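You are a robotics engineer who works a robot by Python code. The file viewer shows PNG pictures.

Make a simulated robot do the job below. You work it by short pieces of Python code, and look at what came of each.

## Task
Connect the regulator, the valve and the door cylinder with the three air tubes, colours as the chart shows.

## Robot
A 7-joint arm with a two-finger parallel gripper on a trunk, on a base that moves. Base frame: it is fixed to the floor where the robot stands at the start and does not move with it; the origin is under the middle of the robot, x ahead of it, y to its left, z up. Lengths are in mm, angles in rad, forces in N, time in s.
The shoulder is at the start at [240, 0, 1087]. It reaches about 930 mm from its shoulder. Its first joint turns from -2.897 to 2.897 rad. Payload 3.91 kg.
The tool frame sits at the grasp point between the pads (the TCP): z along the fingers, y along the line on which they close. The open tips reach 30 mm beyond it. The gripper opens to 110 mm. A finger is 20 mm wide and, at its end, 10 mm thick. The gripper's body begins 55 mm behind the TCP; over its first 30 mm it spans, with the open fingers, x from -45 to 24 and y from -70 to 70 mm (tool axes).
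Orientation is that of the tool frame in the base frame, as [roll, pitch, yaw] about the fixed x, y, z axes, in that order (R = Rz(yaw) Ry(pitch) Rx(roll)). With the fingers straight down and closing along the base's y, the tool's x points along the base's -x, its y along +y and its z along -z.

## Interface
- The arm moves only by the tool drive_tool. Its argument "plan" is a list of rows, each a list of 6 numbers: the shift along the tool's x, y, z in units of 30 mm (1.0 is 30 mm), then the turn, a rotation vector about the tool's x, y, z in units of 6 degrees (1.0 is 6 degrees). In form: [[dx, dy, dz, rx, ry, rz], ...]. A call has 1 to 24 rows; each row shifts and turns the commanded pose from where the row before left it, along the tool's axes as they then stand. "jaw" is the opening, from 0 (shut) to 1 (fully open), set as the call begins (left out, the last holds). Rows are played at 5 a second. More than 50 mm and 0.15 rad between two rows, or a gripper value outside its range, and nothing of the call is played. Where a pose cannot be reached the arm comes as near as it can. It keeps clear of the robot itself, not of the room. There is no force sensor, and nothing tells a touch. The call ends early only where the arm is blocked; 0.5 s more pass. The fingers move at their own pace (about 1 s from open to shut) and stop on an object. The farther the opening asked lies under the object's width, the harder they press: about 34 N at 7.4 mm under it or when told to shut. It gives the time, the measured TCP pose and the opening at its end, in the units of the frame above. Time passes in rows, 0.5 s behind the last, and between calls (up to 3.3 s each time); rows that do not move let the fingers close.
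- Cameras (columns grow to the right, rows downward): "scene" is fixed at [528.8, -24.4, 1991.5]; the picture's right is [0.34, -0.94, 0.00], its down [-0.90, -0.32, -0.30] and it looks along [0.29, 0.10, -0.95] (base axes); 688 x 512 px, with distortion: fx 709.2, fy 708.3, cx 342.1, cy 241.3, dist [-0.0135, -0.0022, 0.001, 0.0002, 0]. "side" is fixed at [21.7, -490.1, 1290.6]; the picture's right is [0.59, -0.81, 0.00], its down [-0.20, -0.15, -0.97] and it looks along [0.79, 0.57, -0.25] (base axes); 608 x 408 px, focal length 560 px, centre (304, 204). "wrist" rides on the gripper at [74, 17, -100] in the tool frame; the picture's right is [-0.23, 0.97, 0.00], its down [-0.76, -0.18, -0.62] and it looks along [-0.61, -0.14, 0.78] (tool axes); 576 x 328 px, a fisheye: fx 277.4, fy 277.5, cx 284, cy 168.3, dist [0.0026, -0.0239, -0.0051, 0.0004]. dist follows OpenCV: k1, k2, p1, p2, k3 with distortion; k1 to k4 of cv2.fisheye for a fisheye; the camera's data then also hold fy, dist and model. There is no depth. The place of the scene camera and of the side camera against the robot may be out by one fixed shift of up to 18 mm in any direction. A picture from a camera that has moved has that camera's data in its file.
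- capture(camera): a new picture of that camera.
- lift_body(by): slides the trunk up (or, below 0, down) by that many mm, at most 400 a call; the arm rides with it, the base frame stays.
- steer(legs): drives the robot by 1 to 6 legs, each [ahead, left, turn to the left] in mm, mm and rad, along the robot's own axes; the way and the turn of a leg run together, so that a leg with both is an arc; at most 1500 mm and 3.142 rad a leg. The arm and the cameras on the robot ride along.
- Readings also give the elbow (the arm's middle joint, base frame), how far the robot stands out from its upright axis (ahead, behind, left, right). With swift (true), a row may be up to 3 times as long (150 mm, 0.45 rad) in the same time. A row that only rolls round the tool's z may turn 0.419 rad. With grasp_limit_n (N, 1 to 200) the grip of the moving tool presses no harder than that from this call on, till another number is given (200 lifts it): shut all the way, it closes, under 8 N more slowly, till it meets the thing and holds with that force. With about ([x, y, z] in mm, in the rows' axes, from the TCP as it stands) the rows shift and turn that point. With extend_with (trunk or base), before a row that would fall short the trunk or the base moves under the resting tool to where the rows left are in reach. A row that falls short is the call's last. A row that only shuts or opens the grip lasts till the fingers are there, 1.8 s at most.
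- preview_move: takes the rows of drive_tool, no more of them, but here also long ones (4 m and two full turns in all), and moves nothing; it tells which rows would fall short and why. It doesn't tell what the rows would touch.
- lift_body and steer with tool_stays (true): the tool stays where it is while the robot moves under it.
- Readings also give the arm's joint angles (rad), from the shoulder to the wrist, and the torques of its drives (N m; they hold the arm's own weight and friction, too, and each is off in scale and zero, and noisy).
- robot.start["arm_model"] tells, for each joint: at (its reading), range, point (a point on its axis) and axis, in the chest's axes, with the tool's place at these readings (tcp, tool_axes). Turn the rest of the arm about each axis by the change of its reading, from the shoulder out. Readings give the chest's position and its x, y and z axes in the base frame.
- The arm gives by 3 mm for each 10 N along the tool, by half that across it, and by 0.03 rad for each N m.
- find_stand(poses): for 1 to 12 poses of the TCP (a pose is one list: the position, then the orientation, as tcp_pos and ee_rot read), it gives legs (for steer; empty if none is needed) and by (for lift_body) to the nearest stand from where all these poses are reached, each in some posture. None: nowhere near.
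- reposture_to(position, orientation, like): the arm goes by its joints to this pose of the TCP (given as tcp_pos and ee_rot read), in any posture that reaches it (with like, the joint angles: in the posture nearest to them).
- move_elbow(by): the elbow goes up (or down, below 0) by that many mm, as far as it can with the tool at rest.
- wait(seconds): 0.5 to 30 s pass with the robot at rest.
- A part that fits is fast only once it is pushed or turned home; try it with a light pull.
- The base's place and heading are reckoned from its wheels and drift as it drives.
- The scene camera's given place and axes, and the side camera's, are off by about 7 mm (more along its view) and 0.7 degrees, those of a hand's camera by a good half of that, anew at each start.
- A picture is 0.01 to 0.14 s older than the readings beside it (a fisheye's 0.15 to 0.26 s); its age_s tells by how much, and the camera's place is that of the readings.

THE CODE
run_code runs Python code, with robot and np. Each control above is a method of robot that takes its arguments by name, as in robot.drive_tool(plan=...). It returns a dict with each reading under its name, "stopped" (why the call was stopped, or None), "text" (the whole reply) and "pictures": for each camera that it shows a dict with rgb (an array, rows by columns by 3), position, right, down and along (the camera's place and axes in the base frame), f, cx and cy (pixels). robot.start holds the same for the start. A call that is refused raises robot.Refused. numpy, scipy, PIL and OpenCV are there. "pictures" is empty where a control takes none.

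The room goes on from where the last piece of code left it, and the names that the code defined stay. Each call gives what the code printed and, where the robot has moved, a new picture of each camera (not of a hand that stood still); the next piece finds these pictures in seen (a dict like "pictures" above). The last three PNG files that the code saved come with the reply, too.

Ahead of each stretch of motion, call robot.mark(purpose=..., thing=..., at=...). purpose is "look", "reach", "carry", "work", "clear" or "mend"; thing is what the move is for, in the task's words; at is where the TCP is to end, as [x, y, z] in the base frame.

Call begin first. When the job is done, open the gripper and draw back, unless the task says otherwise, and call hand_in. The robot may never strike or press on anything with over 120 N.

Request:
begin()

```text
The code runs in /workdir/runs/start0.
time_s: 0.0
tcp_pos: [454.8, 358.7, 1141.8]
ee_rot: [-3.141, 0.001, 3.142]
gripper_width: 110.1
joint angles: [-2.044, 1.925, 1.129, 1.845, -2.053, -1.868, 0.045]
joint torques: [-0.97, 14.01, -7.47, -3.66, -0.02, -0.04, -0.04]
elbow: [117.5, 309.0, 1226.3]
trunk travel left (down, up): [-602.0, 81.0]
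robot x, y, heading: [-0.0, -1.2, 0.001]
stands out: [500.0, 340.0, 427.0, 340.0]
chest position: [140.1, -0.1, 1086.0]
chest axes: [[1.0, 0.0, 0.0], [0.0, 1.0, 0.0], [0.0, 0.0, 1.0]]
at 0 s; pictures: scene, wrist, side
```

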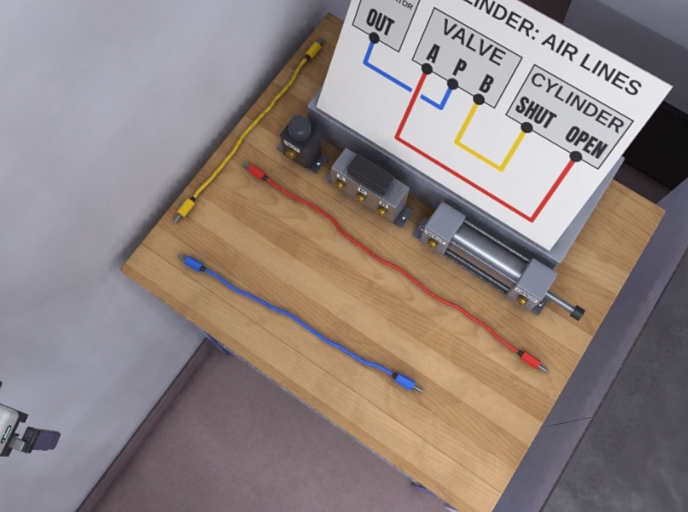

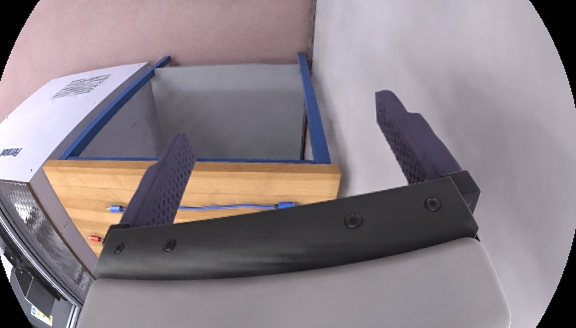

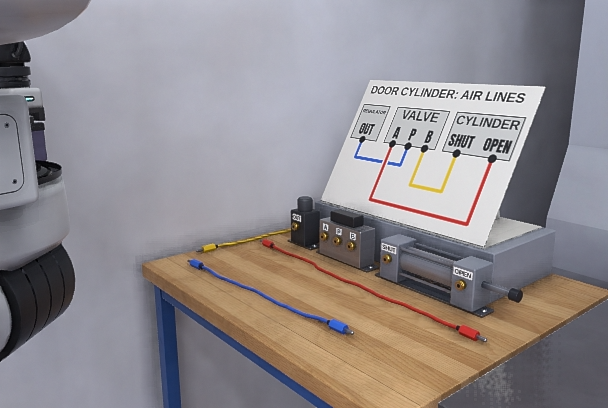

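```python
import numpy as np, cv2, os
from PIL import Image
print(os.getcwd())
S=robot.start
for k,v in S.items():
    if k not in('pictures','text'): print(k,v)
for c,p in S['pictures'].items():
    print(c,{k:v for k,v in p.items() if k!='rgb'})
def crop(rgb,box,s,name):
    x0,y0,x1,y1=box
    im=Image.fromarray(rgb).crop(box).resize(((x1-x0)*s,(y1-y0)*s),Image.LANCZOS); im.save(name)
P=S['pictures']
crop(P['scene']['rgb'],(160,20,600,400),3,'a.png')
crop(P['side']['rgb'],(170,170,540,360),4,'b.png')
crop(P['wrist']['rgb'],(0,0,576,328),2,'c.png')
```

```text
/workdir/runs/start0
stopped None
time_s 0.0
tcp_pos [454.8, 358.7, 1141.8]
ee_rot [-3.141, 0.001, 3.142]
gripper_width 110.1
joint angles [-2.044, 1.925, 1.129, 1.845, -2.053, -1.868, 0.045]
joint torques [-0.97, 14.01, -7.47, -3.66, -0.02, -0.04, -0.04]
elbow [117.5, 309.0, 1226.3]
trunk travel left (down, up) [-602.0, 81.0]
robot x, y, heading [-0.0, -1.2, 0.001]
stands out [500.0, 340.0, 427.0, 340.0]
chest position [140.1, -0.1, 1086.0]
chest axes [[1.0, 0.0, 0.0], [0.0, 1.0, 0.0], [0.0, 0.0, 1.0]]
arm_model {'at': [-2.04326, 1.92527, 1.12853, 1.84411, -2.05198, -1.86768, 0.04503], 'range': [[-2.86234, 2.86234], [-1.15192, 2.16421], [-2.56563, 2.56563], [0.03491, 2.56563], [-2.86234, 2.86234], [-2.00713, 2.00713], [-3.00197, 3.00197]], 'point': [[100.0, 0.0, 100.0], [100.0, 0.0, 0.0], [53.9, 90.2, 37.5], [-22.8, 310.5, 139.1], [81.0, 346.5, 188.5], [314.8, 357.0, 260.2], [314.9, 357.0, 190.2]], 'axis': [[0.0, 0.0, -1.0], [0.8905, 0.455, 0.0], [-0.4267, 0.8351, 0.3472], [0.2384, 0.4742, -0.8475], [0.9552, 0.0431, 0.2928], [0.0451, -0.999, -0.0001], [0.0003, 0.0001, -1.0]], 'slides': [False, False, False, False, False, False, False], 'tcp': [314.9, 357.0, 55.2], 'tool_axes': [[-1.0, -0.0001, -0.0003], [-0.0001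, 1.0, 0.0001], [0.0003, 0.0001, -1.0]]}
scene {'position': array([ 528.8,  -24.4, 1991.5]), 'right': array([ 0.3372, -0.9414,  0.    ]), 'down': array([-0.8968, -0.3212, -0.3043]), 'along': array([ 0.2865,  0.1026, -0.9526]), 'f': 709.2, 'cx': 342.1, 'cy': 241.3, 'fy': 708.3, 'dist': array([-0.0135, -0.0022,  0.001 ,  0.0002,  0.    ]), 'model': 'radial', 'age_s': 0.073}
wrist {'position': array([ 382.1,  373.1, 1241.1]), 'right': array([ 2.269e-01,  9.740e-01, -7.000e-04]), 'down': array([ 0.7615, -0.1769,  0.6235]), 'along': array([ 0.6072, -0.142 , -0.7818]), 'f': 277.4, 'cx': 284.0, 'cy': 168.3, 'fy': 277.5, 'dist': array([ 0.0026, -0.0239, -0.0051,  0.0004]), 'model': 'fisheye', 'age_s': 0.198}
side {'position': array([  21.7, -490.1, 1290.6]), 'right': array([ 0.5853, -0.8108,  0.    ]), 'down': array([-0.2018, -0.1456, -0.9685]), 'along': array([ 0.7853,  0.5669, -0.2488]), 'f': 560.5, 'cx': 304.0, 'cy': 204.0, 'age_s': 0.091}
at 0 s; pictures: a.png, b.png, c.png
```

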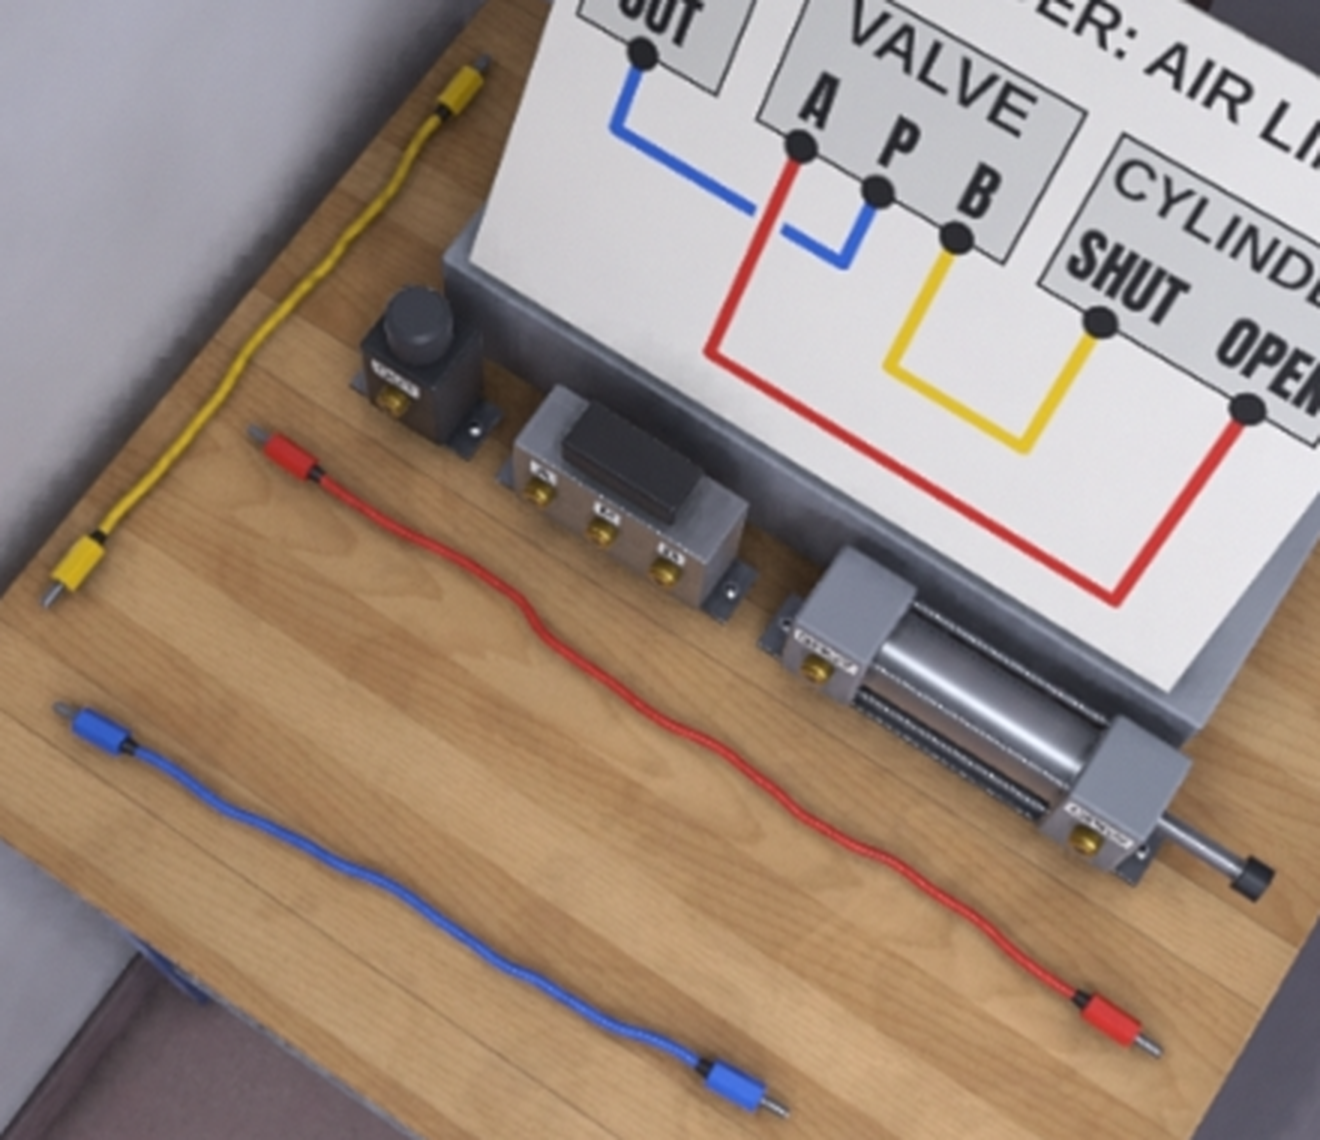

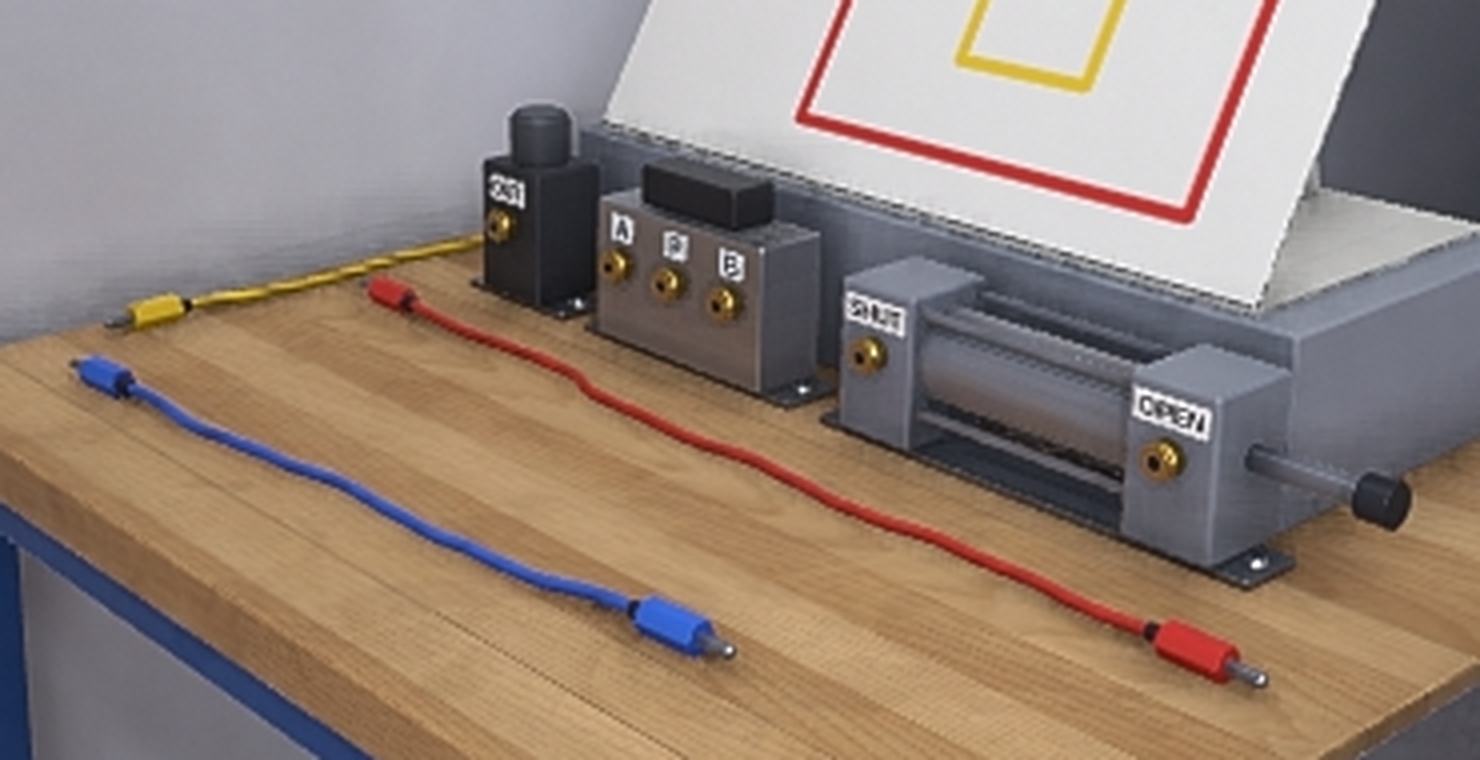

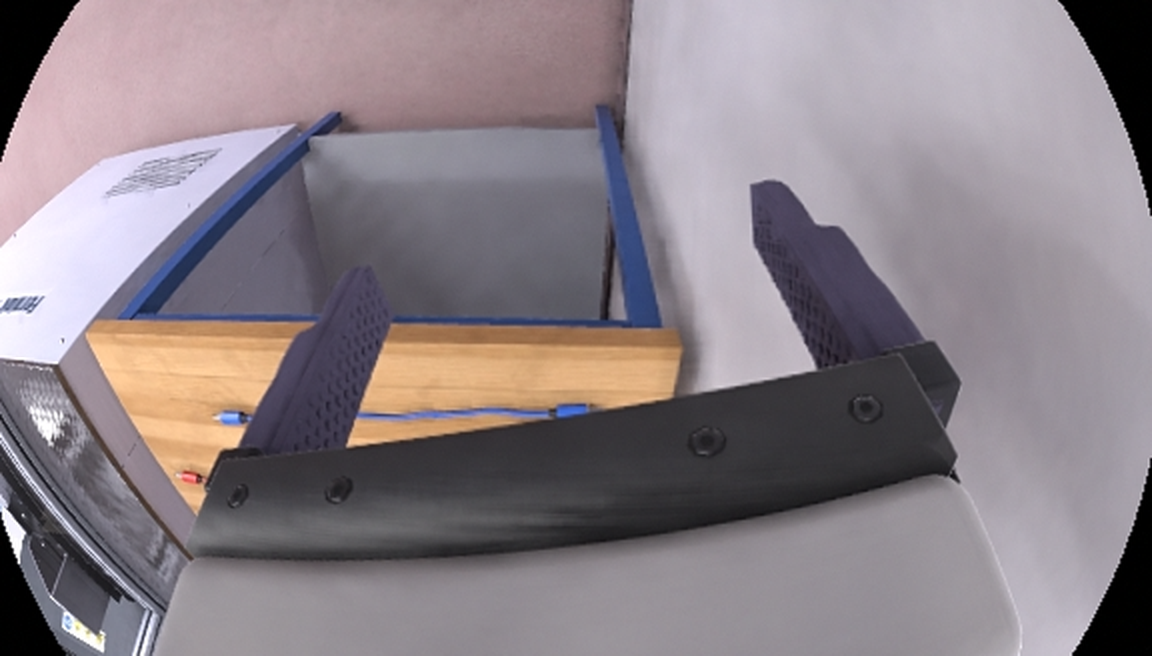

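```python
from scipy.spatial.transform import Rotation as Rot
from scipy.optimize import least_squares
np.set_printoptions(precision=2,suppress=True,linewidth=160)
def camR(p): 
    R=np.array([p['right'],p['down'],p['along']]).T
    u,s,vt=np.linalg.svd(R); return u@vt
def Kof(p): return np.array([[p['f'],0,p['cx']],[0,p.get('fy',p['f']),p['cy']],[0,0,1.]])
def projc(p,Xc):
    Xc=np.atleast_2d(Xc).astype(float)
    m=p.get('model')
    fx=p['f'];fy=p.get('fy',fx)
    if m=='fisheye':
        r=np.hypot(Xc[:,0],Xc[:,1]); th=np.arctan2(r,Xc[:,2]); k=p['dist']
        td=th*(1+k[0]*th**2+k[1]*th**4+k[2]*th**6+k[3]*th**8)
        s=td/np.maximum(r,1e-9)
        return np.c_[fx*Xc[:,0]*s+p['cx'],fy*Xc[:,1]*s+p['cy']]
    d=p.get('dist',np.zeros(5))
    return cv2.projectPoints(Xc,np.zeros(3),np.zeros(3),Kof(p),np.array(d,float))[0][:,0]
def proj(p,X):
    X=np.atleast_2d(X); return projc(p,(X-p['position'])@camR(p))
def rayc(p,uv):
    uv=np.array(uv,float)
    fx=p['f'];fy=p.get('fy',fx)
    if p.get('model')=='fisheye':
        a=np.array([(uv[0]-p['cx'])/fx,(uv[1]-p['cy'])/fy]); td=np.linalg.norm(a); k=p['dist']; th=td
        for i in range(30):
            f=th*(1+k[0]*th**2+k[1]*th**4+k[2]*th**6+k[3]*th**8)-td
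            th-=f/(1+3*k[0]*th**2+5*k[1]*th**4+7*k[2]*th**6+9*k[3]*th**8)
        return np.r_[a/max(td,1e-9)*np.sin(th),np.cos(th)]
    d=p.get('dist',np.zeros(5))
    n=cv2.undistortPoints(uv.reshape(1,1,2),Kof(p),np.array(d,float))[0,0]
    v=np.r_[n,1]; return v/np.linalg.norm(v)
def ray(p,uv): return camR(p)@rayc(p,uv)
def tri(obs):
    A=np.zeros((3,3));b=np.zeros(3)
    for p,uv in obs:
        d=ray(p,uv);M=np.eye(3)-np.outer(d,d);A+=M;b+=M@p['position']
    X=np.linalg.solve(A,b)
    return X,[proj(p,X)[0]-np.array(uv) for p,uv in obs]
def onz(p,uv,z):
    d=ray(p,uv); return p['position']+d*(z-p['position'][2])/d[2]
def A_(x,y): return (160+(x+.5)/3-.5,20+(y+.5)/3-.5)
def B_(x,y): return (170+(x+.5)/4-.5,170+(y+.5)/4-.5)
pts={'OUT':((390,402),(494,226)),'A':((537,492),(610,266)),'P':((599,532),(664,285)),'B':((663,573),(718,305)),'SHUT':((815,670),(862,357)),'OPEN':((1083,842),(1156,463)),
'redL':((288,456),(390,294)),'redR':((1111,1021),(1196,652)),'bluL':((100,731),(103,375)),'bluR':((735,1087),(673,628)),'yelN':((78,564),(157,311)),
'redRtip':((1160,1052),(1264,681)),'bluRtip':((787,1113),(731,651)),'yelNtip':((45,603),(107,323)),'rod':((1251,878),(1381,501)),'scr1':((475,431),(579,304)),'scr2':((731,593),(803,390)),'scr3':((1143,853),(1258,564)),
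'chart1':((710,352),(801,118)),'chart2':((1115,601),(1189,217)),'chart3':((890,367),(961,61)),'chart4':((1024,448),(1087,88))}
W={}
for k,(a,b) in pts.items():
    X,e=tri([(P['scene'],A_(*a)),(P['side'],B_(*b))]); W[k]=X; print(k,X,e)
for k,uv in dict(tc=(122,269),tf=(331,14),tr=(665,211),tn=(497,511)).items(): print(k,onz(P['scene'],uv,W['scr2'][2]-5))
```

```text
OUT [958.73 218.04 938.85] [array([ 1.14, -0.38]), array([-0.89,  0.07])]
A [935.65 125.56 939.17] [array([ 0.94, -0.29]), array([-0.76,  0.08])]
P [925.49  86.54 939.03] [array([ 1.2 , -0.36]), array([-0.99,  0.11])]
B [914.55  47.6  939.23] [array([ 0.86, -0.25]), array([-0.72,  0.09])]
SHUT [890.36 -43.9  938.98] [array([ 0.85, -0.21]), array([-0.74,  0.11])]
OPEN [ 848.54 -198.88  939.2 ] [array([ 0.63, -0.1 ]), array([-0.59,  0.11])]
redL [926.26 267.77 898.84] [array([ 2.05, -0.73]), array([-1.64,  0.08])]
redR [ 774.82 -244.3   900.32] [array([ 1.07, -0.15]), array([-1.11,  0.18])]
bluL [744.63 303.03 898.84] [array([ 2.22, -0.96]), array([-1.95, -0.01])]
bluR [679.59 -74.68 898.85] [array([ 1.96, -0.58]), array([-2.04,  0.21])]
yelN [828.62 351.28 899.49] [array([ 2.76, -1.11]), array([-2.27, -0.  ])]
redRtip [ 767.95 -271.94  900.13] [array([ 1.01, -0.12]), array([-1.08,  0.18])]
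bluRtip [ 675.71 -103.09  899.53] [array([ 1.69, -0.47]), array([-1.79,  0.19])]
yelNtip [801.45 360.09 898.55] [array([ 2.31, -0.96]), array([-1.92, -0.01])]
rod [ 858.87 -283.74  940.66] [array([ 0.96, -0.09]), array([-0.93,  0.19])]
scr1 [975.93 175.15 897.58] [array([ 2.01, -0.64]), array([-1.62,  0.15])]
scr2 [932.08  10.54 897.78] [array([ 1.73, -0.46]), array([-1.49,  0.2 ])]
scr3 [ 865.86 -237.19  898.95] [array([ 0.89, -0.12]), array([-0.87,  0.16])]
chart1 [1009.39   57.93 1012.49] [array([ 1.32, -0.35]), array([-0.99,  0.16])]
chart2 [ 948.03 -170.01 1013.35] [array([ 1.04, -0.17]), array([-0.86,  0.19])]
chart3 [1010.68  -29.84 1053.7 ] [array([ 0.99, -0.23]), array([-0.74,  0.15])]
chart4 [ 991.41 -102.7  1053.71] [array([ 1.01, -0.2 ]), array([-0.78,  0.18])]
tc [695.86 411.52 892.78]
tf [1261.12  259.34  892.78]
tr [1089.12 -390.89  892.78]
tn [ 547.65 -256.6   892.78]
at 0 s; pictures: none, as the robot has not moved
```

```python
ang=np.arctan2(W['OUT'][1]-W['OPEN'][1],W['OUT'][0]-W['OPEN'][0])-np.pi/2
print(np.degrees(ang))
def Rz(a): return Rot.from_euler('z',a).as_matrix()
RT=Rz(ang)
def T(X): return np.asarray(X)@RT
def Ti(X): return np.asarray(X)@RT.T
for k in W: print(k,T(W[k]))
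zt=892
sc=P['scene'];sd=P['side'];wr=P['wrist']
for k,uv in dict(tc=(122,269),tf=(331,14),tr=(665,211),tn=(497,511)).items(): print(k,T(onz(sc,uv,zt)))
print('yelF',T(onz(sc,A_(460,90),zt+8)),T(onz(sc,A_(484,60),zt+8)))
print('wall floor scene',T(onz(sc,(208,340),0)),T(onz(sc,(78,511),0)))
print('wall floor wrist',T(onz(wr,(316,2),0)),T(onz(wr,(313,60),0)))
print('table corners wrist',T(onz(wr,(340.5,173),zt)),T(onz(wr,(44,166),zt)))
for k,(a,b) in dict(chartBL=(A_(469,260),B_(605,122)),chartBR=(A_(1169,691),B_(1262,306)),chartTR=((672,86),(546,86)),boxFL=(A_(444,262),B_(582,128)),boxFR=(A_(1197,733),B_(1296,338)),knob=(A_(417,316),B_(541,112)),tc=((122,269),(141,264))).items():
    X,e=tri([(sc,a),(sd,b)]);print(k,T(X),e)
crop(sc['rgb'],(60,230,300,512),4,'a.png')
crop(sc['rgb'],(400,120,688,512),3,'b.png')
crop(sd['rgb'],(0,0,608,408),2,'c.png')
```

```text
-14.803612639721708
OUT [871.19 455.76 938.85]
A [872.51 360.46 939.17]
P [872.66 320.14 939.03]
B [872.03 279.69 939.23]
SHUT [872.03 185.05 938.98]
OPEN [871.19  24.53 939.2 ]
redL [827.09 495.55 898.84]
redR [811.52 -38.22 900.32]
bluL [642.49 483.23 898.84]
bluR [676.11 101.44 898.85]
yelN [711.36 551.34 899.49]
redRtip [811.94 -66.7  900.13]
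bluRtip [679.62  72.98 899.53]
yelNtip [682.85 552.91 898.55]
rod [902.86 -54.87 940.66]
scr1 [898.79 418.7  897.58]
scr2 [898.45 248.34 897.78]
scr3 [897.72  -8.08 898.95]
chart1 [ 961.08  313.91 1012.49]
chart2 [ 960.     77.86 1013.35]
chart3 [ 984.75  229.38 1053.7 ]
chart4 [ 984.74  154.02 1053.71]
tc [567.65 575.99 892.  ]
tf [1153.45  573.28  892.  ]
tr [1153.29  -99.79  892.  ]
tn [ 595.08 -108.31  892.  ]
yelF [1069.74  553.8   900.  ] [1094.59  553.92  900.  ]
wall floor scene [585.87 618.09   0.  ] [ 31.77 622.67   0.  ]
wall floor wrist [356.95 595.85   0.  ] [628.95 600.12   0.  ]
table corners wrist [559.54 560.06 892.  ] [561.92 -67.08 892.  ]
chartBL [947.07 453.26 985.68] [array([ 2.02, -0.63]), array([-1.49,  0.16])]
chartBR [946.17  30.89 987.59] [array([ 1.5 , -0.21]), array([-1.31,  0.29])]
chartTR [1097.24   32.09 1246.63] [array([ 0.88, -0.11]), array([-0.57,  0.23])]
boxFL [940.49 465.22 980.96] [array([ 1.94, -0.61]), array([-1.43,  0.14])]
boxFR [937.43   8.44 981.57] [array([ 1.36, -0.17]), array([-1.21,  0.27])]
knob [899.63 452.17 999.08] [array([ 2.07, -0.67]), array([-1.54,  0.14])]
tc [570.13 576.54 887.8 ] [array([ 1.49, -0.71]), array([-1.31, -0.05])]
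at 0 s; pictures: a.png, b.png, c.png
```

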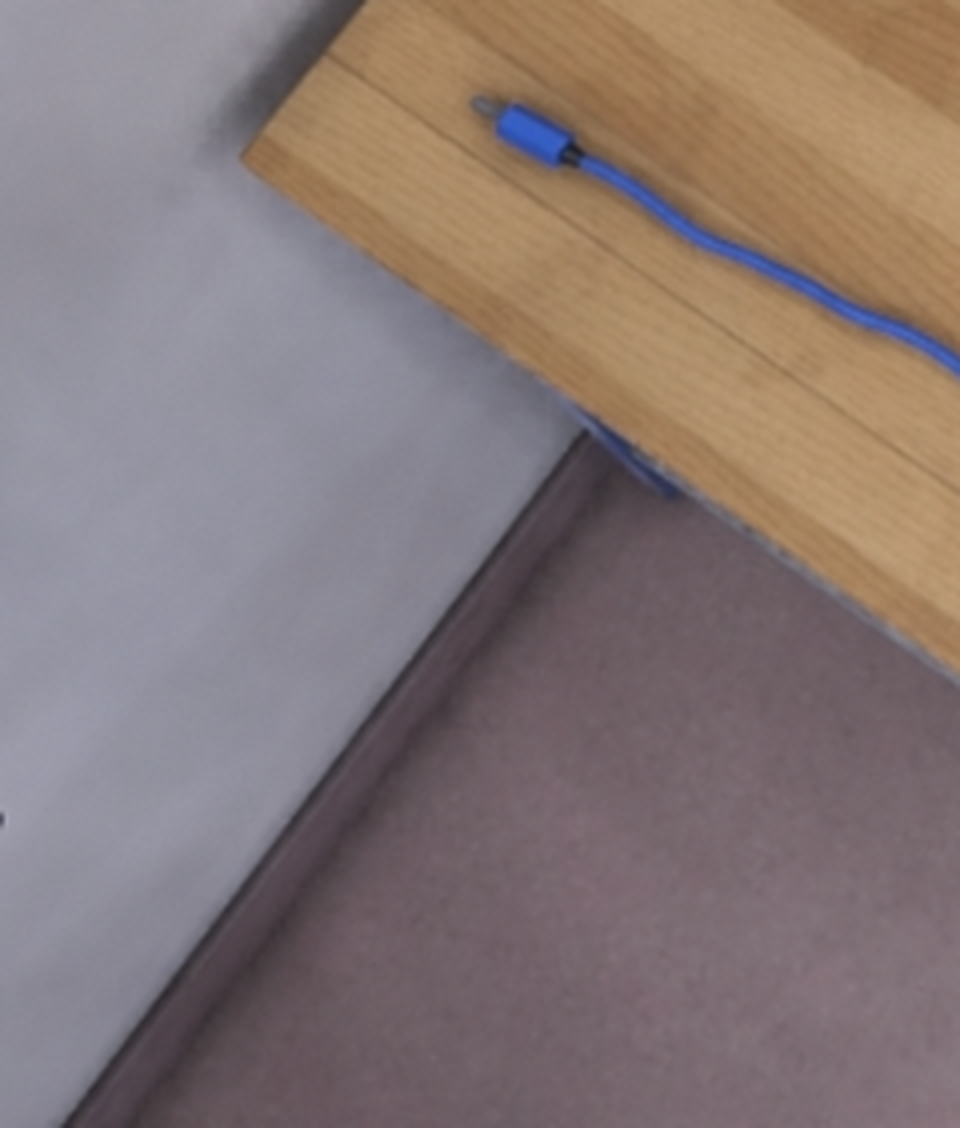

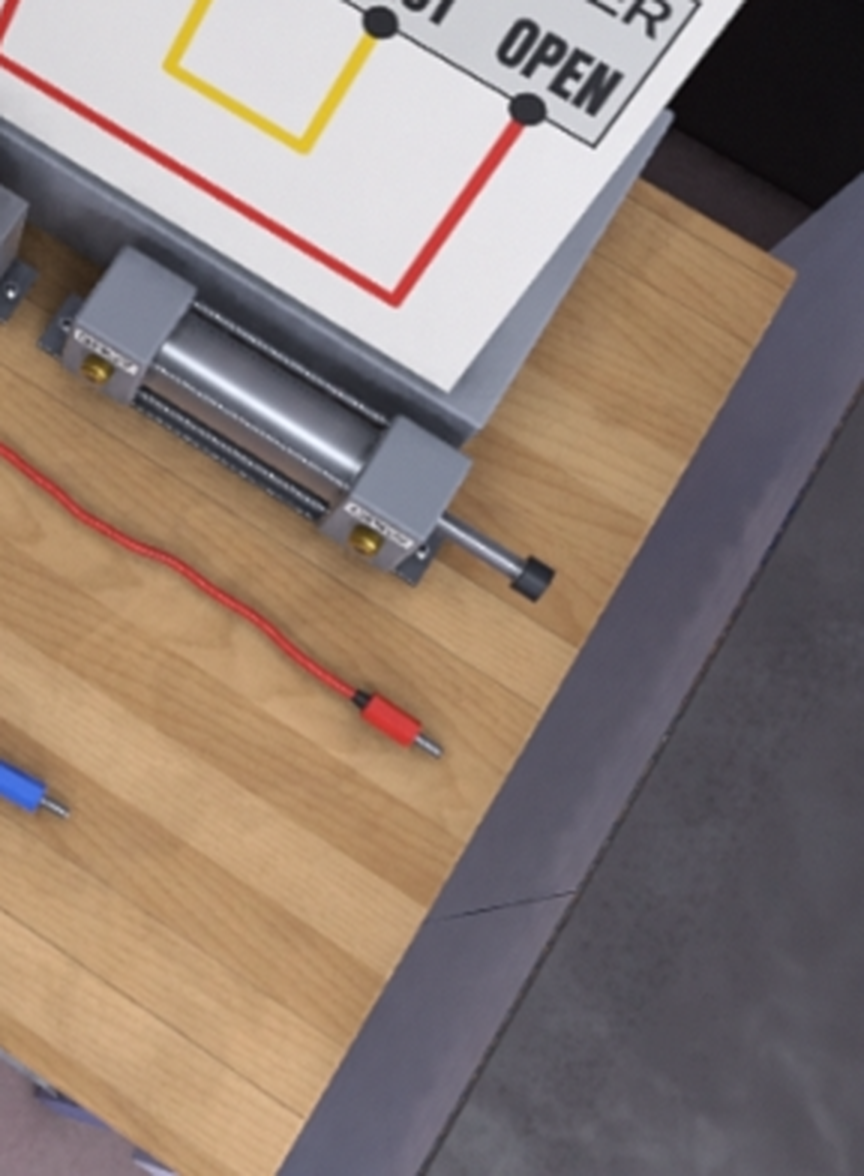

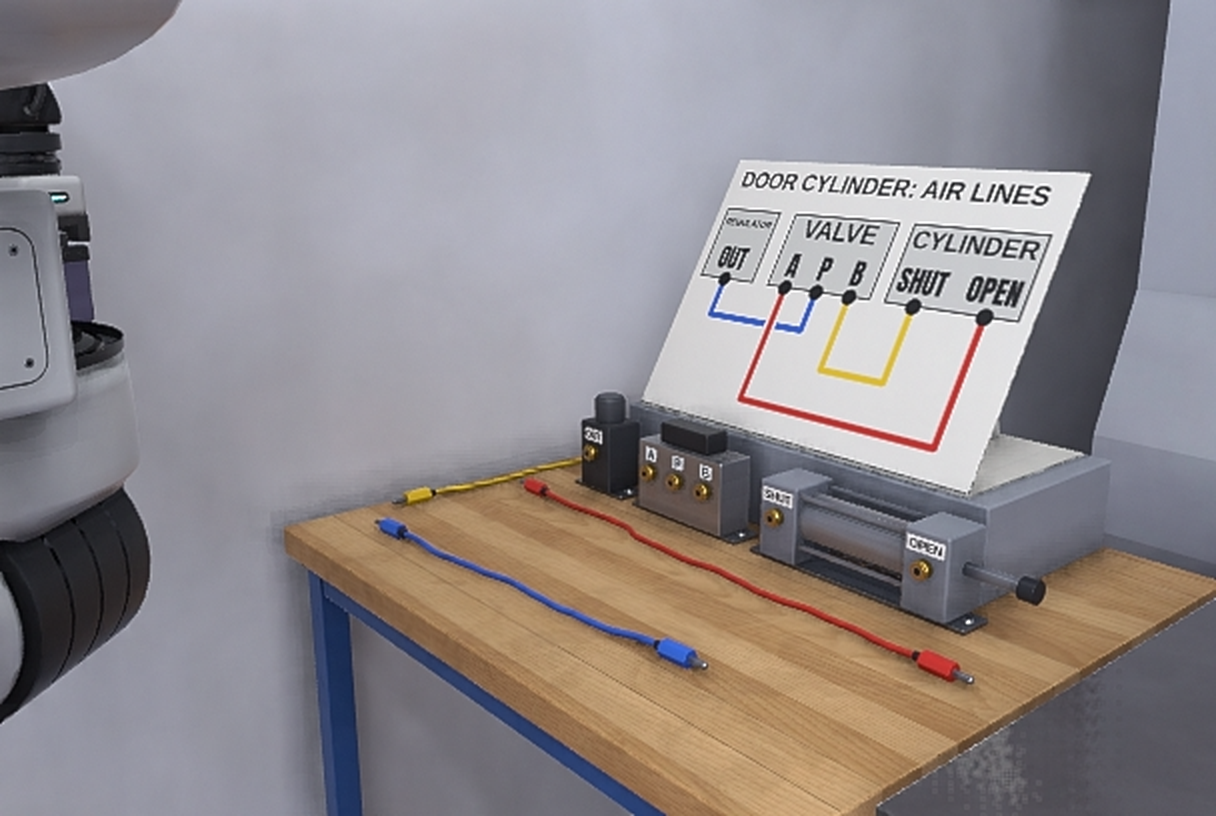

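```python
crop(wr['rgb'],(30,140,200,260),7,'a.png')
crop(wr['rgb'],(230,140,370,230),8,'b.png')
crop(sd['rgb'],(310,305,370,345),16,'c.png')
```

```text
at 0 s; pictures: a.png, b.png, c.png
```

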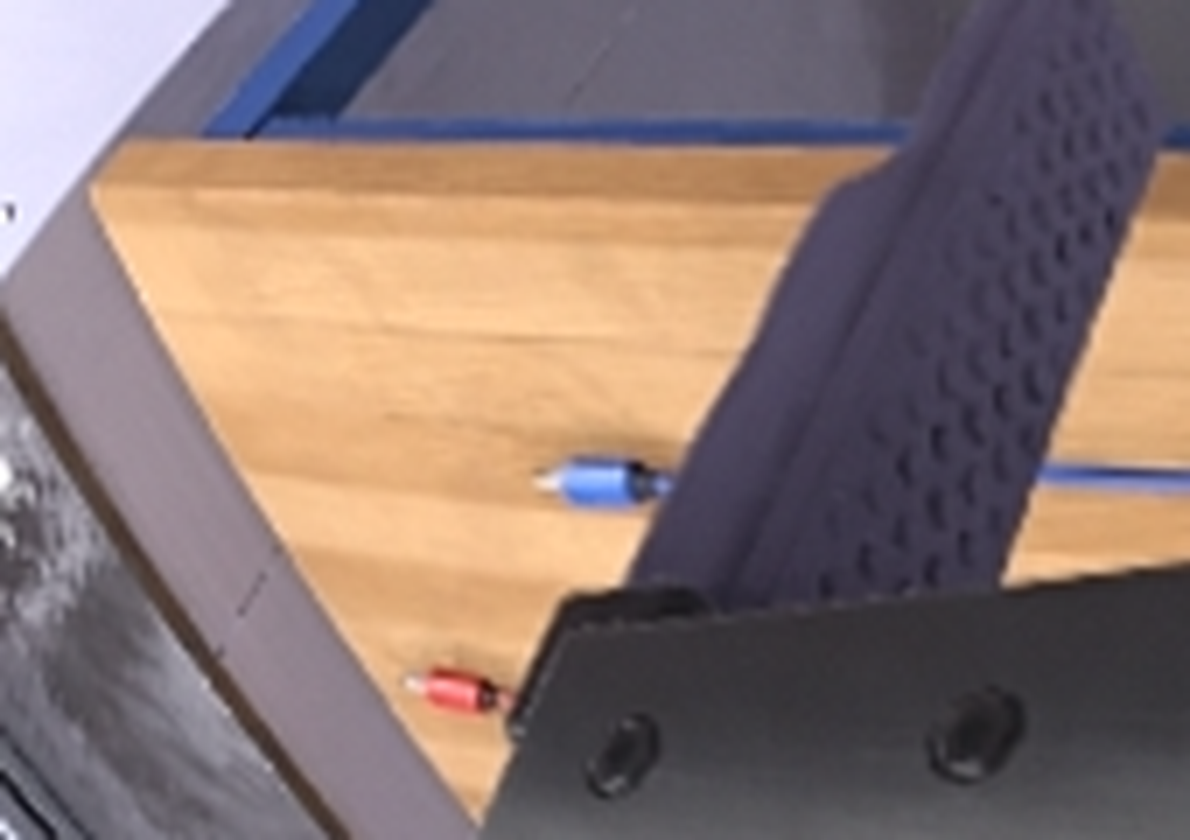

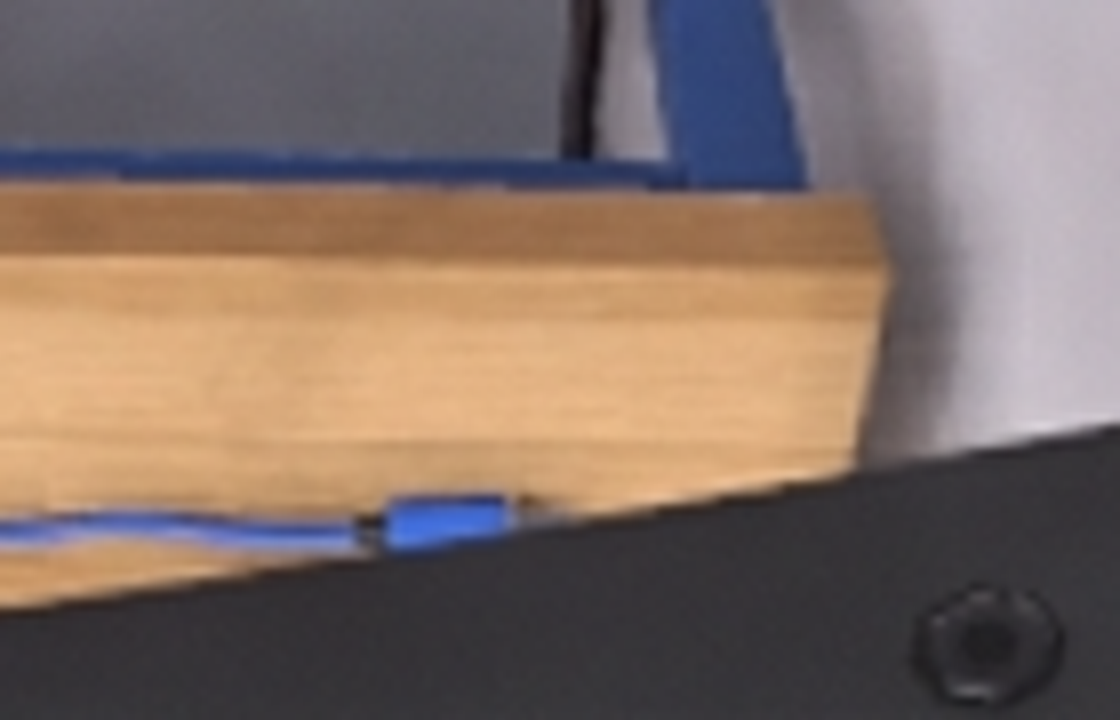

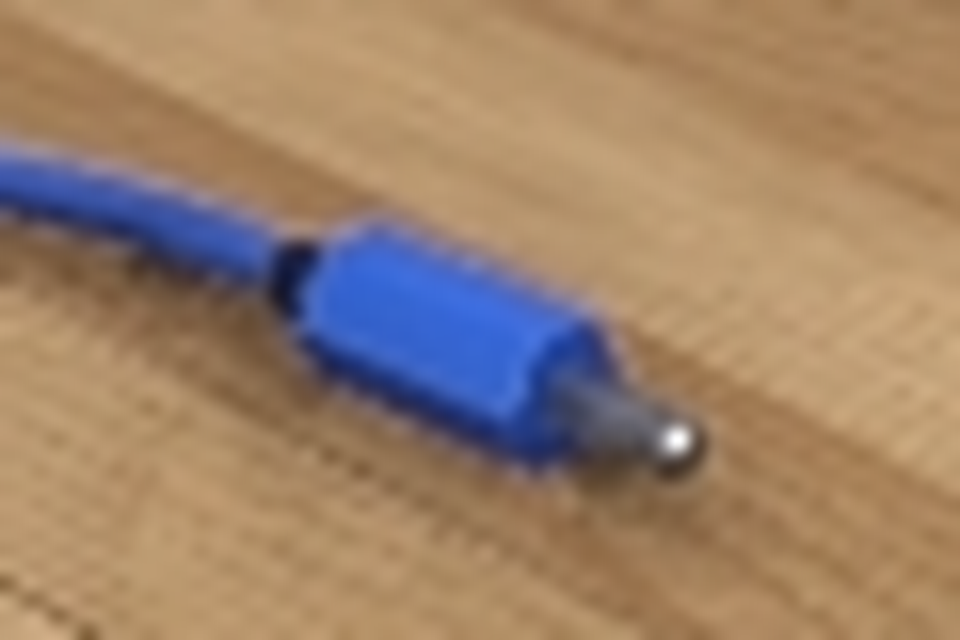

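```python
def C_(x,y,x0,y0,s): return (x0+(x+.5)/s-.5,y0+(y+.5)/s-.5)
obs=[]
for k,(a,b) in pts.items(): obs+= [('sc',k,A_(*a)),('sd',k,B_(*b))]
obs+=[('sc','tc',C_(243,157,60,230,4)),('sd','tc',C_(285,526,0,0,2)),('w0','tc',C_(890,266,230,140,8)),
('w0','bluR',C_(600,482,30,140,7)),('w0','redR',C_(457,690,30,140,7)),('w0','bluL',C_(449,524,230,140,8)),('w0','bluRtip',C_(536,482,30,140,7)),('w0','redRtip',C_(403,682,30,140,7)),
('w0','tfr',C_(90,187,30,140,7)),('sc','tbr',C_(796,272,400,120,3)),('sc','tbl',(331,13.5)),('sc','e1',C_(278,1172,400,120,3)),('sc','e2',C_(958,682,60,230,4)),('sd','e3',C_(640,722,0,0,2))]
obs=[o for o in obs if o[1]!='e3']
names=sorted({o[1] for o in obs})
cams={'sc':sc,'sd':sd,'w0':wr}
def adj(p,d,sh=0):
    q=dict(p); R=Rot.from_rotvec(d[3:]).as_matrix()@camR(p); q['position']=p['position']+d[:3]+sh; q['right'],q['down'],q['along']=R.T; return q
X0={k:(W[k] if k in W else onz(cams[[o for o in obs if o[1]==k][0][0]],[o for o in obs if o[1]==k][0][2],890)) for k in names}
def unpack(x):
    cs={'sc':adj(sc,x[0:6],x[18:21]),'sd':adj(sd,x[6:12],x[18:21]),'w0':adj(wr,x[12:18])}
    X={k:x[24+3*i:27+3*i] for i,k in enumerate(names)}
    return cs,X
def res(x):
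    cs,X=unpack(x); r=[]
    for c,k,uv in obs: r+=list((proj(cs[c],X[k])[0]-uv)/0.4)
    r+=list(x[0:3]/5)+list(x[3:6]/0.008)+list(x[6:9]/5)+list(x[9:12]/0.008)+list(x[12:15]/2.5)+list(x[15:18]/0.005)+list(x[18:21]/8)
    zt,a,zp=x[21:24]; U=lambda k:X[k]@Rz(a)
    for k in['tc','tfr','tbr','tbl','e1','e2']: r.append((X[k][2]-zt)/.3)
    for k in['redL','redR','bluL','bluR','yelN']: r.append((X[k][2]-zt-7.5)/1)
    for k in['OUT','A','P','B','SHUT','OPEN']: r+=[(X[k][2]-zp)/.3,(U(k)[0]-U('P')[0])/.5]
    r+=[(U('tc')[0]-U('tfr')[0])/.5,(U('tc')[0]-U('e2')[0])/.5,(U('tc')[1]-U('tbl')[1])/.5,(U('tfr')[1]-U('tbr')[1])/.5,(U('e1')[1]-U('tbr')[1])/.5,(U('tbl')[0]-U('tbr')[0])/.5]
    return np.array(r)
x0=np.r_[np.zeros(21),890,ang,939,np.concatenate([X0[k] for k in names])]
s=least_squares(res,x0,x_scale='jac'); print(s.cost,s.x[:24])
cs,X=unpack(s.x); ang=s.x[22]; RT=Rz(ang); zt=s.x[21]; print(np.degrees(ang),zt, np.sqrt(np.diag(np.linalg.inv(s.jac.T@s.jac)))[21:24])
for k in names: print(k,T(X[k]))
print('wall floor scene',T(onz(cs['sc'],C_(586,430,60,230,4),0)),T(onz(cs['sc'],C_(65,1122,60,230,4),0)))
print('wall floor wrist',T(onz(cs['w0'],(316,2),0)),T(onz(cs['w0'],(313,60),0)),T(onz(cs['w0'],C_(603,80,230,140,8),0)))
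```

```text
45.27498527932457 [ -1.18   0.19  -7.2   -0.    -0.01   0.     0.19  -5.59   2.28  -0.     0.01   0.     0.25   1.35   1.23   0.    -0.    -0.    -2.53 -13.81 -12.59 869.
  -0.26 917.15]
-14.752271016808661 869.0021494522844 [4.52 0.   4.56]
A [887.78 350.92 917.17]
B [887.69 269.57 917.17]
OPEN [887.71  12.17 917.14]
OUT [887.09 447.19 917.04]
P [887.66 310.24 917.19]
SHUT [887.76 174.08 917.16]
bluL [654.5  473.22 877.14]
bluR [690.3   90.2  876.62]
bluRtip [693.87  61.49 877.11]
chart1 [976.84 303.99 991.64]
chart2 [976.47  65.72 992.68]
chart3 [1000.52  218.44 1033.68]
chart4 [1000.67  142.41 1033.76]
e1 [ 608.19 -115.25  869.05]
e2 [578.81 207.97 868.97]
redL [841.6  487.39 876.32]
redR [828.32 -50.91 876.67]
redRtip [828.58 -79.94 876.86]
rod [920.42 -68.09 918.16]
scr1 [914.81 410.51 874.4 ]
scr2 [915.06 238.48 874.67]
scr3 [915.64 -20.63 875.46]
tbl [1177.3   567.18  868.98]
tbr [1177.35 -114.59  868.99]
tc [580.28 567.22 868.98]
tfr [ 580.59 -114.31  868.94]
yelN [724.05 543.21 876.88]
yelNtip [695.23 544.15 876.57]
wall floor scene [616.18 610.92   0.  ] [ 63.96 609.45   0.  ]
wall floor wrist [357.77 597.22   0.  ] [630.06 600.55   0.  ] [1131.26  595.53    0.  ]
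at 0 s; pictures: none, as the robot has not moved
```

```python
X_init={k:v.copy() for k,v in X.items()}; cs0=cs
th=np.radians(-20); D=Ti([125,175,0])[:2]
M=np.array([[np.sin(th),-(1-np.cos(th))],[1-np.cos(th),np.sin(th)]])/th
al=np.linalg.solve(M,D); print(D,al)
end=np.r_[D,0]+Rz(th)@np.array([454.8,358.7,1141.8]); print(end,T(end))
robot.mark(purpose='reach',thing='red air tube, left plug',at=[float(v) for v in end])
r=robot.steer(legs=[[float(al[0]),float(al[1]),float(th)]])
print(r['text'])
```

```text
[165.44 137.4 ] [139.78 164.88]
[ 715.5   318.92 1141.8 ] [ 610.7  490.6 1141.8]
time_s: 2.8
tcp_pos: [721.3, 326.2, 1142.6]
ee_rot: [-3.141, -0.001, 2.792]
gripper_width: 110.1
joint angles: [-1.993, 1.833, 1.063, 1.843, -1.99, -1.963, -0.003]
joint torques: [-0.95, 13.85, -7.26, -1.99, 0.01, 0.1, 0.0]
elbow: [403.5, 407.8, 1194.1]
trunk travel left (down, up): [-601.0, 81.0]
robot x, y, heading: [170.2, 146.9, -0.351]
stands out: [499.0, 340.0, 427.0, 340.0]
chest position: [301.7, 97.2, 1086.1]
chest axes: [[0.9396, -0.3424, 0.0004], [0.3424, 0.9396, 0.0003], [-0.0005, -0.0001, 1.0]]
at 3 s; pictures: scene, wrist, side
```

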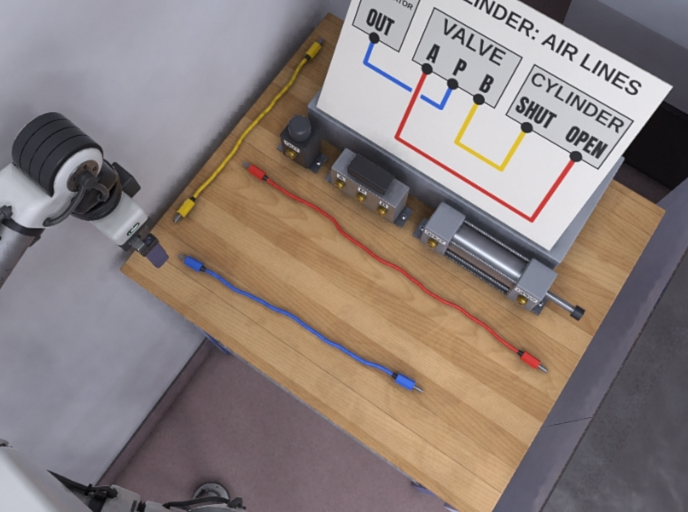

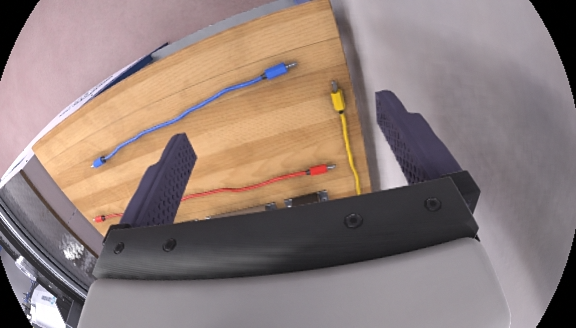

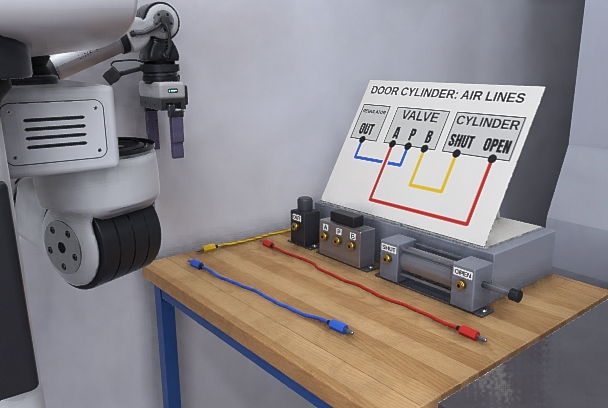

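```python
def Rof(r): return Rot.from_euler('xyz',r['ee_rot']).as_matrix()
def rel(r,p): 
    R=Rof(r); return R.T@(p['position']-np.array(r['tcp_pos'])), R.T@camR(p)
np.set_printoptions(precision=3)
print(rel(S,wr)); 
c1=robot.capture(camera='wrist'); print([k for k in c1])
w1=c1['pictures']['wrist']; print(rel(r,w1), rel(r,seen['wrist']))
print({k:v for k,v in w1.items() if k!='rgb'})
AM=S['arm_model']
def fk(q,full=False):
    R=np.eye(3);t=np.zeros(3);pp=[]
    for i in range(7):
        a=np.array(AM['axis'][i]);a=a/np.linalg.norm(a);p=np.array(AM['point'][i]); pp.append(R@p+t)
        Ri=Rot.from_rotvec(a*(q[i]-AM['at'][i])).as_matrix()
        t=t+R@(p-Ri@p);R=R@Ri
    out=(R@np.array(AM['tcp'])+t,R@np.array(AM['tool_axes']).T)
    return out+(pp,) if full else out
def fkr(r):
    p,R=fk(r['joint angles']);C=np.array(r['chest axes']).T
    return C@p+r['chest position'],C@R
print(fkr(r),r['tcp_pos'])
crop(w1['rgb'],(230,0,400,220),5,'a.png')
crop(w1['rgb'],(20,120,190,240),6,'b.png')
crop(seen['side']['rgb'],(90,0,230,180),6,'c.png')
```

```text
(array([ 72.595,  14.371, -99.381]), array([[-0.227, -0.762, -0.606],
       [ 0.974, -0.178, -0.142],
       [ 0.   , -0.623,  0.782]]))
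['stopped', 'text', 'taken', 'pictures']
(array([ 73.077,  17.933, -99.838]), array([[-0.225, -0.761, -0.609],
       [ 0.974, -0.177, -0.14 ],
       [-0.001, -0.625,  0.781]])) (array([ 73.077,  17.933, -99.838]), array([[-0.225, -0.761, -0.609],
       [ 0.974, -0.177, -0.14 ],
       [-0.001, -0.625,  0.781]]))
{'position': array([ 658.9,  368.1, 1242.5]), 'right': array([0.545, 0.838, 0.   ]), 'down': array([ 0.655, -0.426,  0.624]), 'along': array([ 0.523, -0.34 , -0.781]), 'f': 277.4, 'cx': 284.0, 'cy': 168.3, 'fy': 277.5, 'dist': array([ 0.003, -0.024, -0.005,  0.   ]), 'model': 'fisheye', 'age_s': 0.197}
(array([ 719.652,  324.752, 1142.295]), array([[-0.94 ,  0.343,  0.001],
       [ 0.343,  0.94 , -0.   ],
       [-0.001,  0.   , -1.   ]])) [721.3, 326.2, 1142.6]
at 3 s; pictures: a.png, b.png, c.png
```

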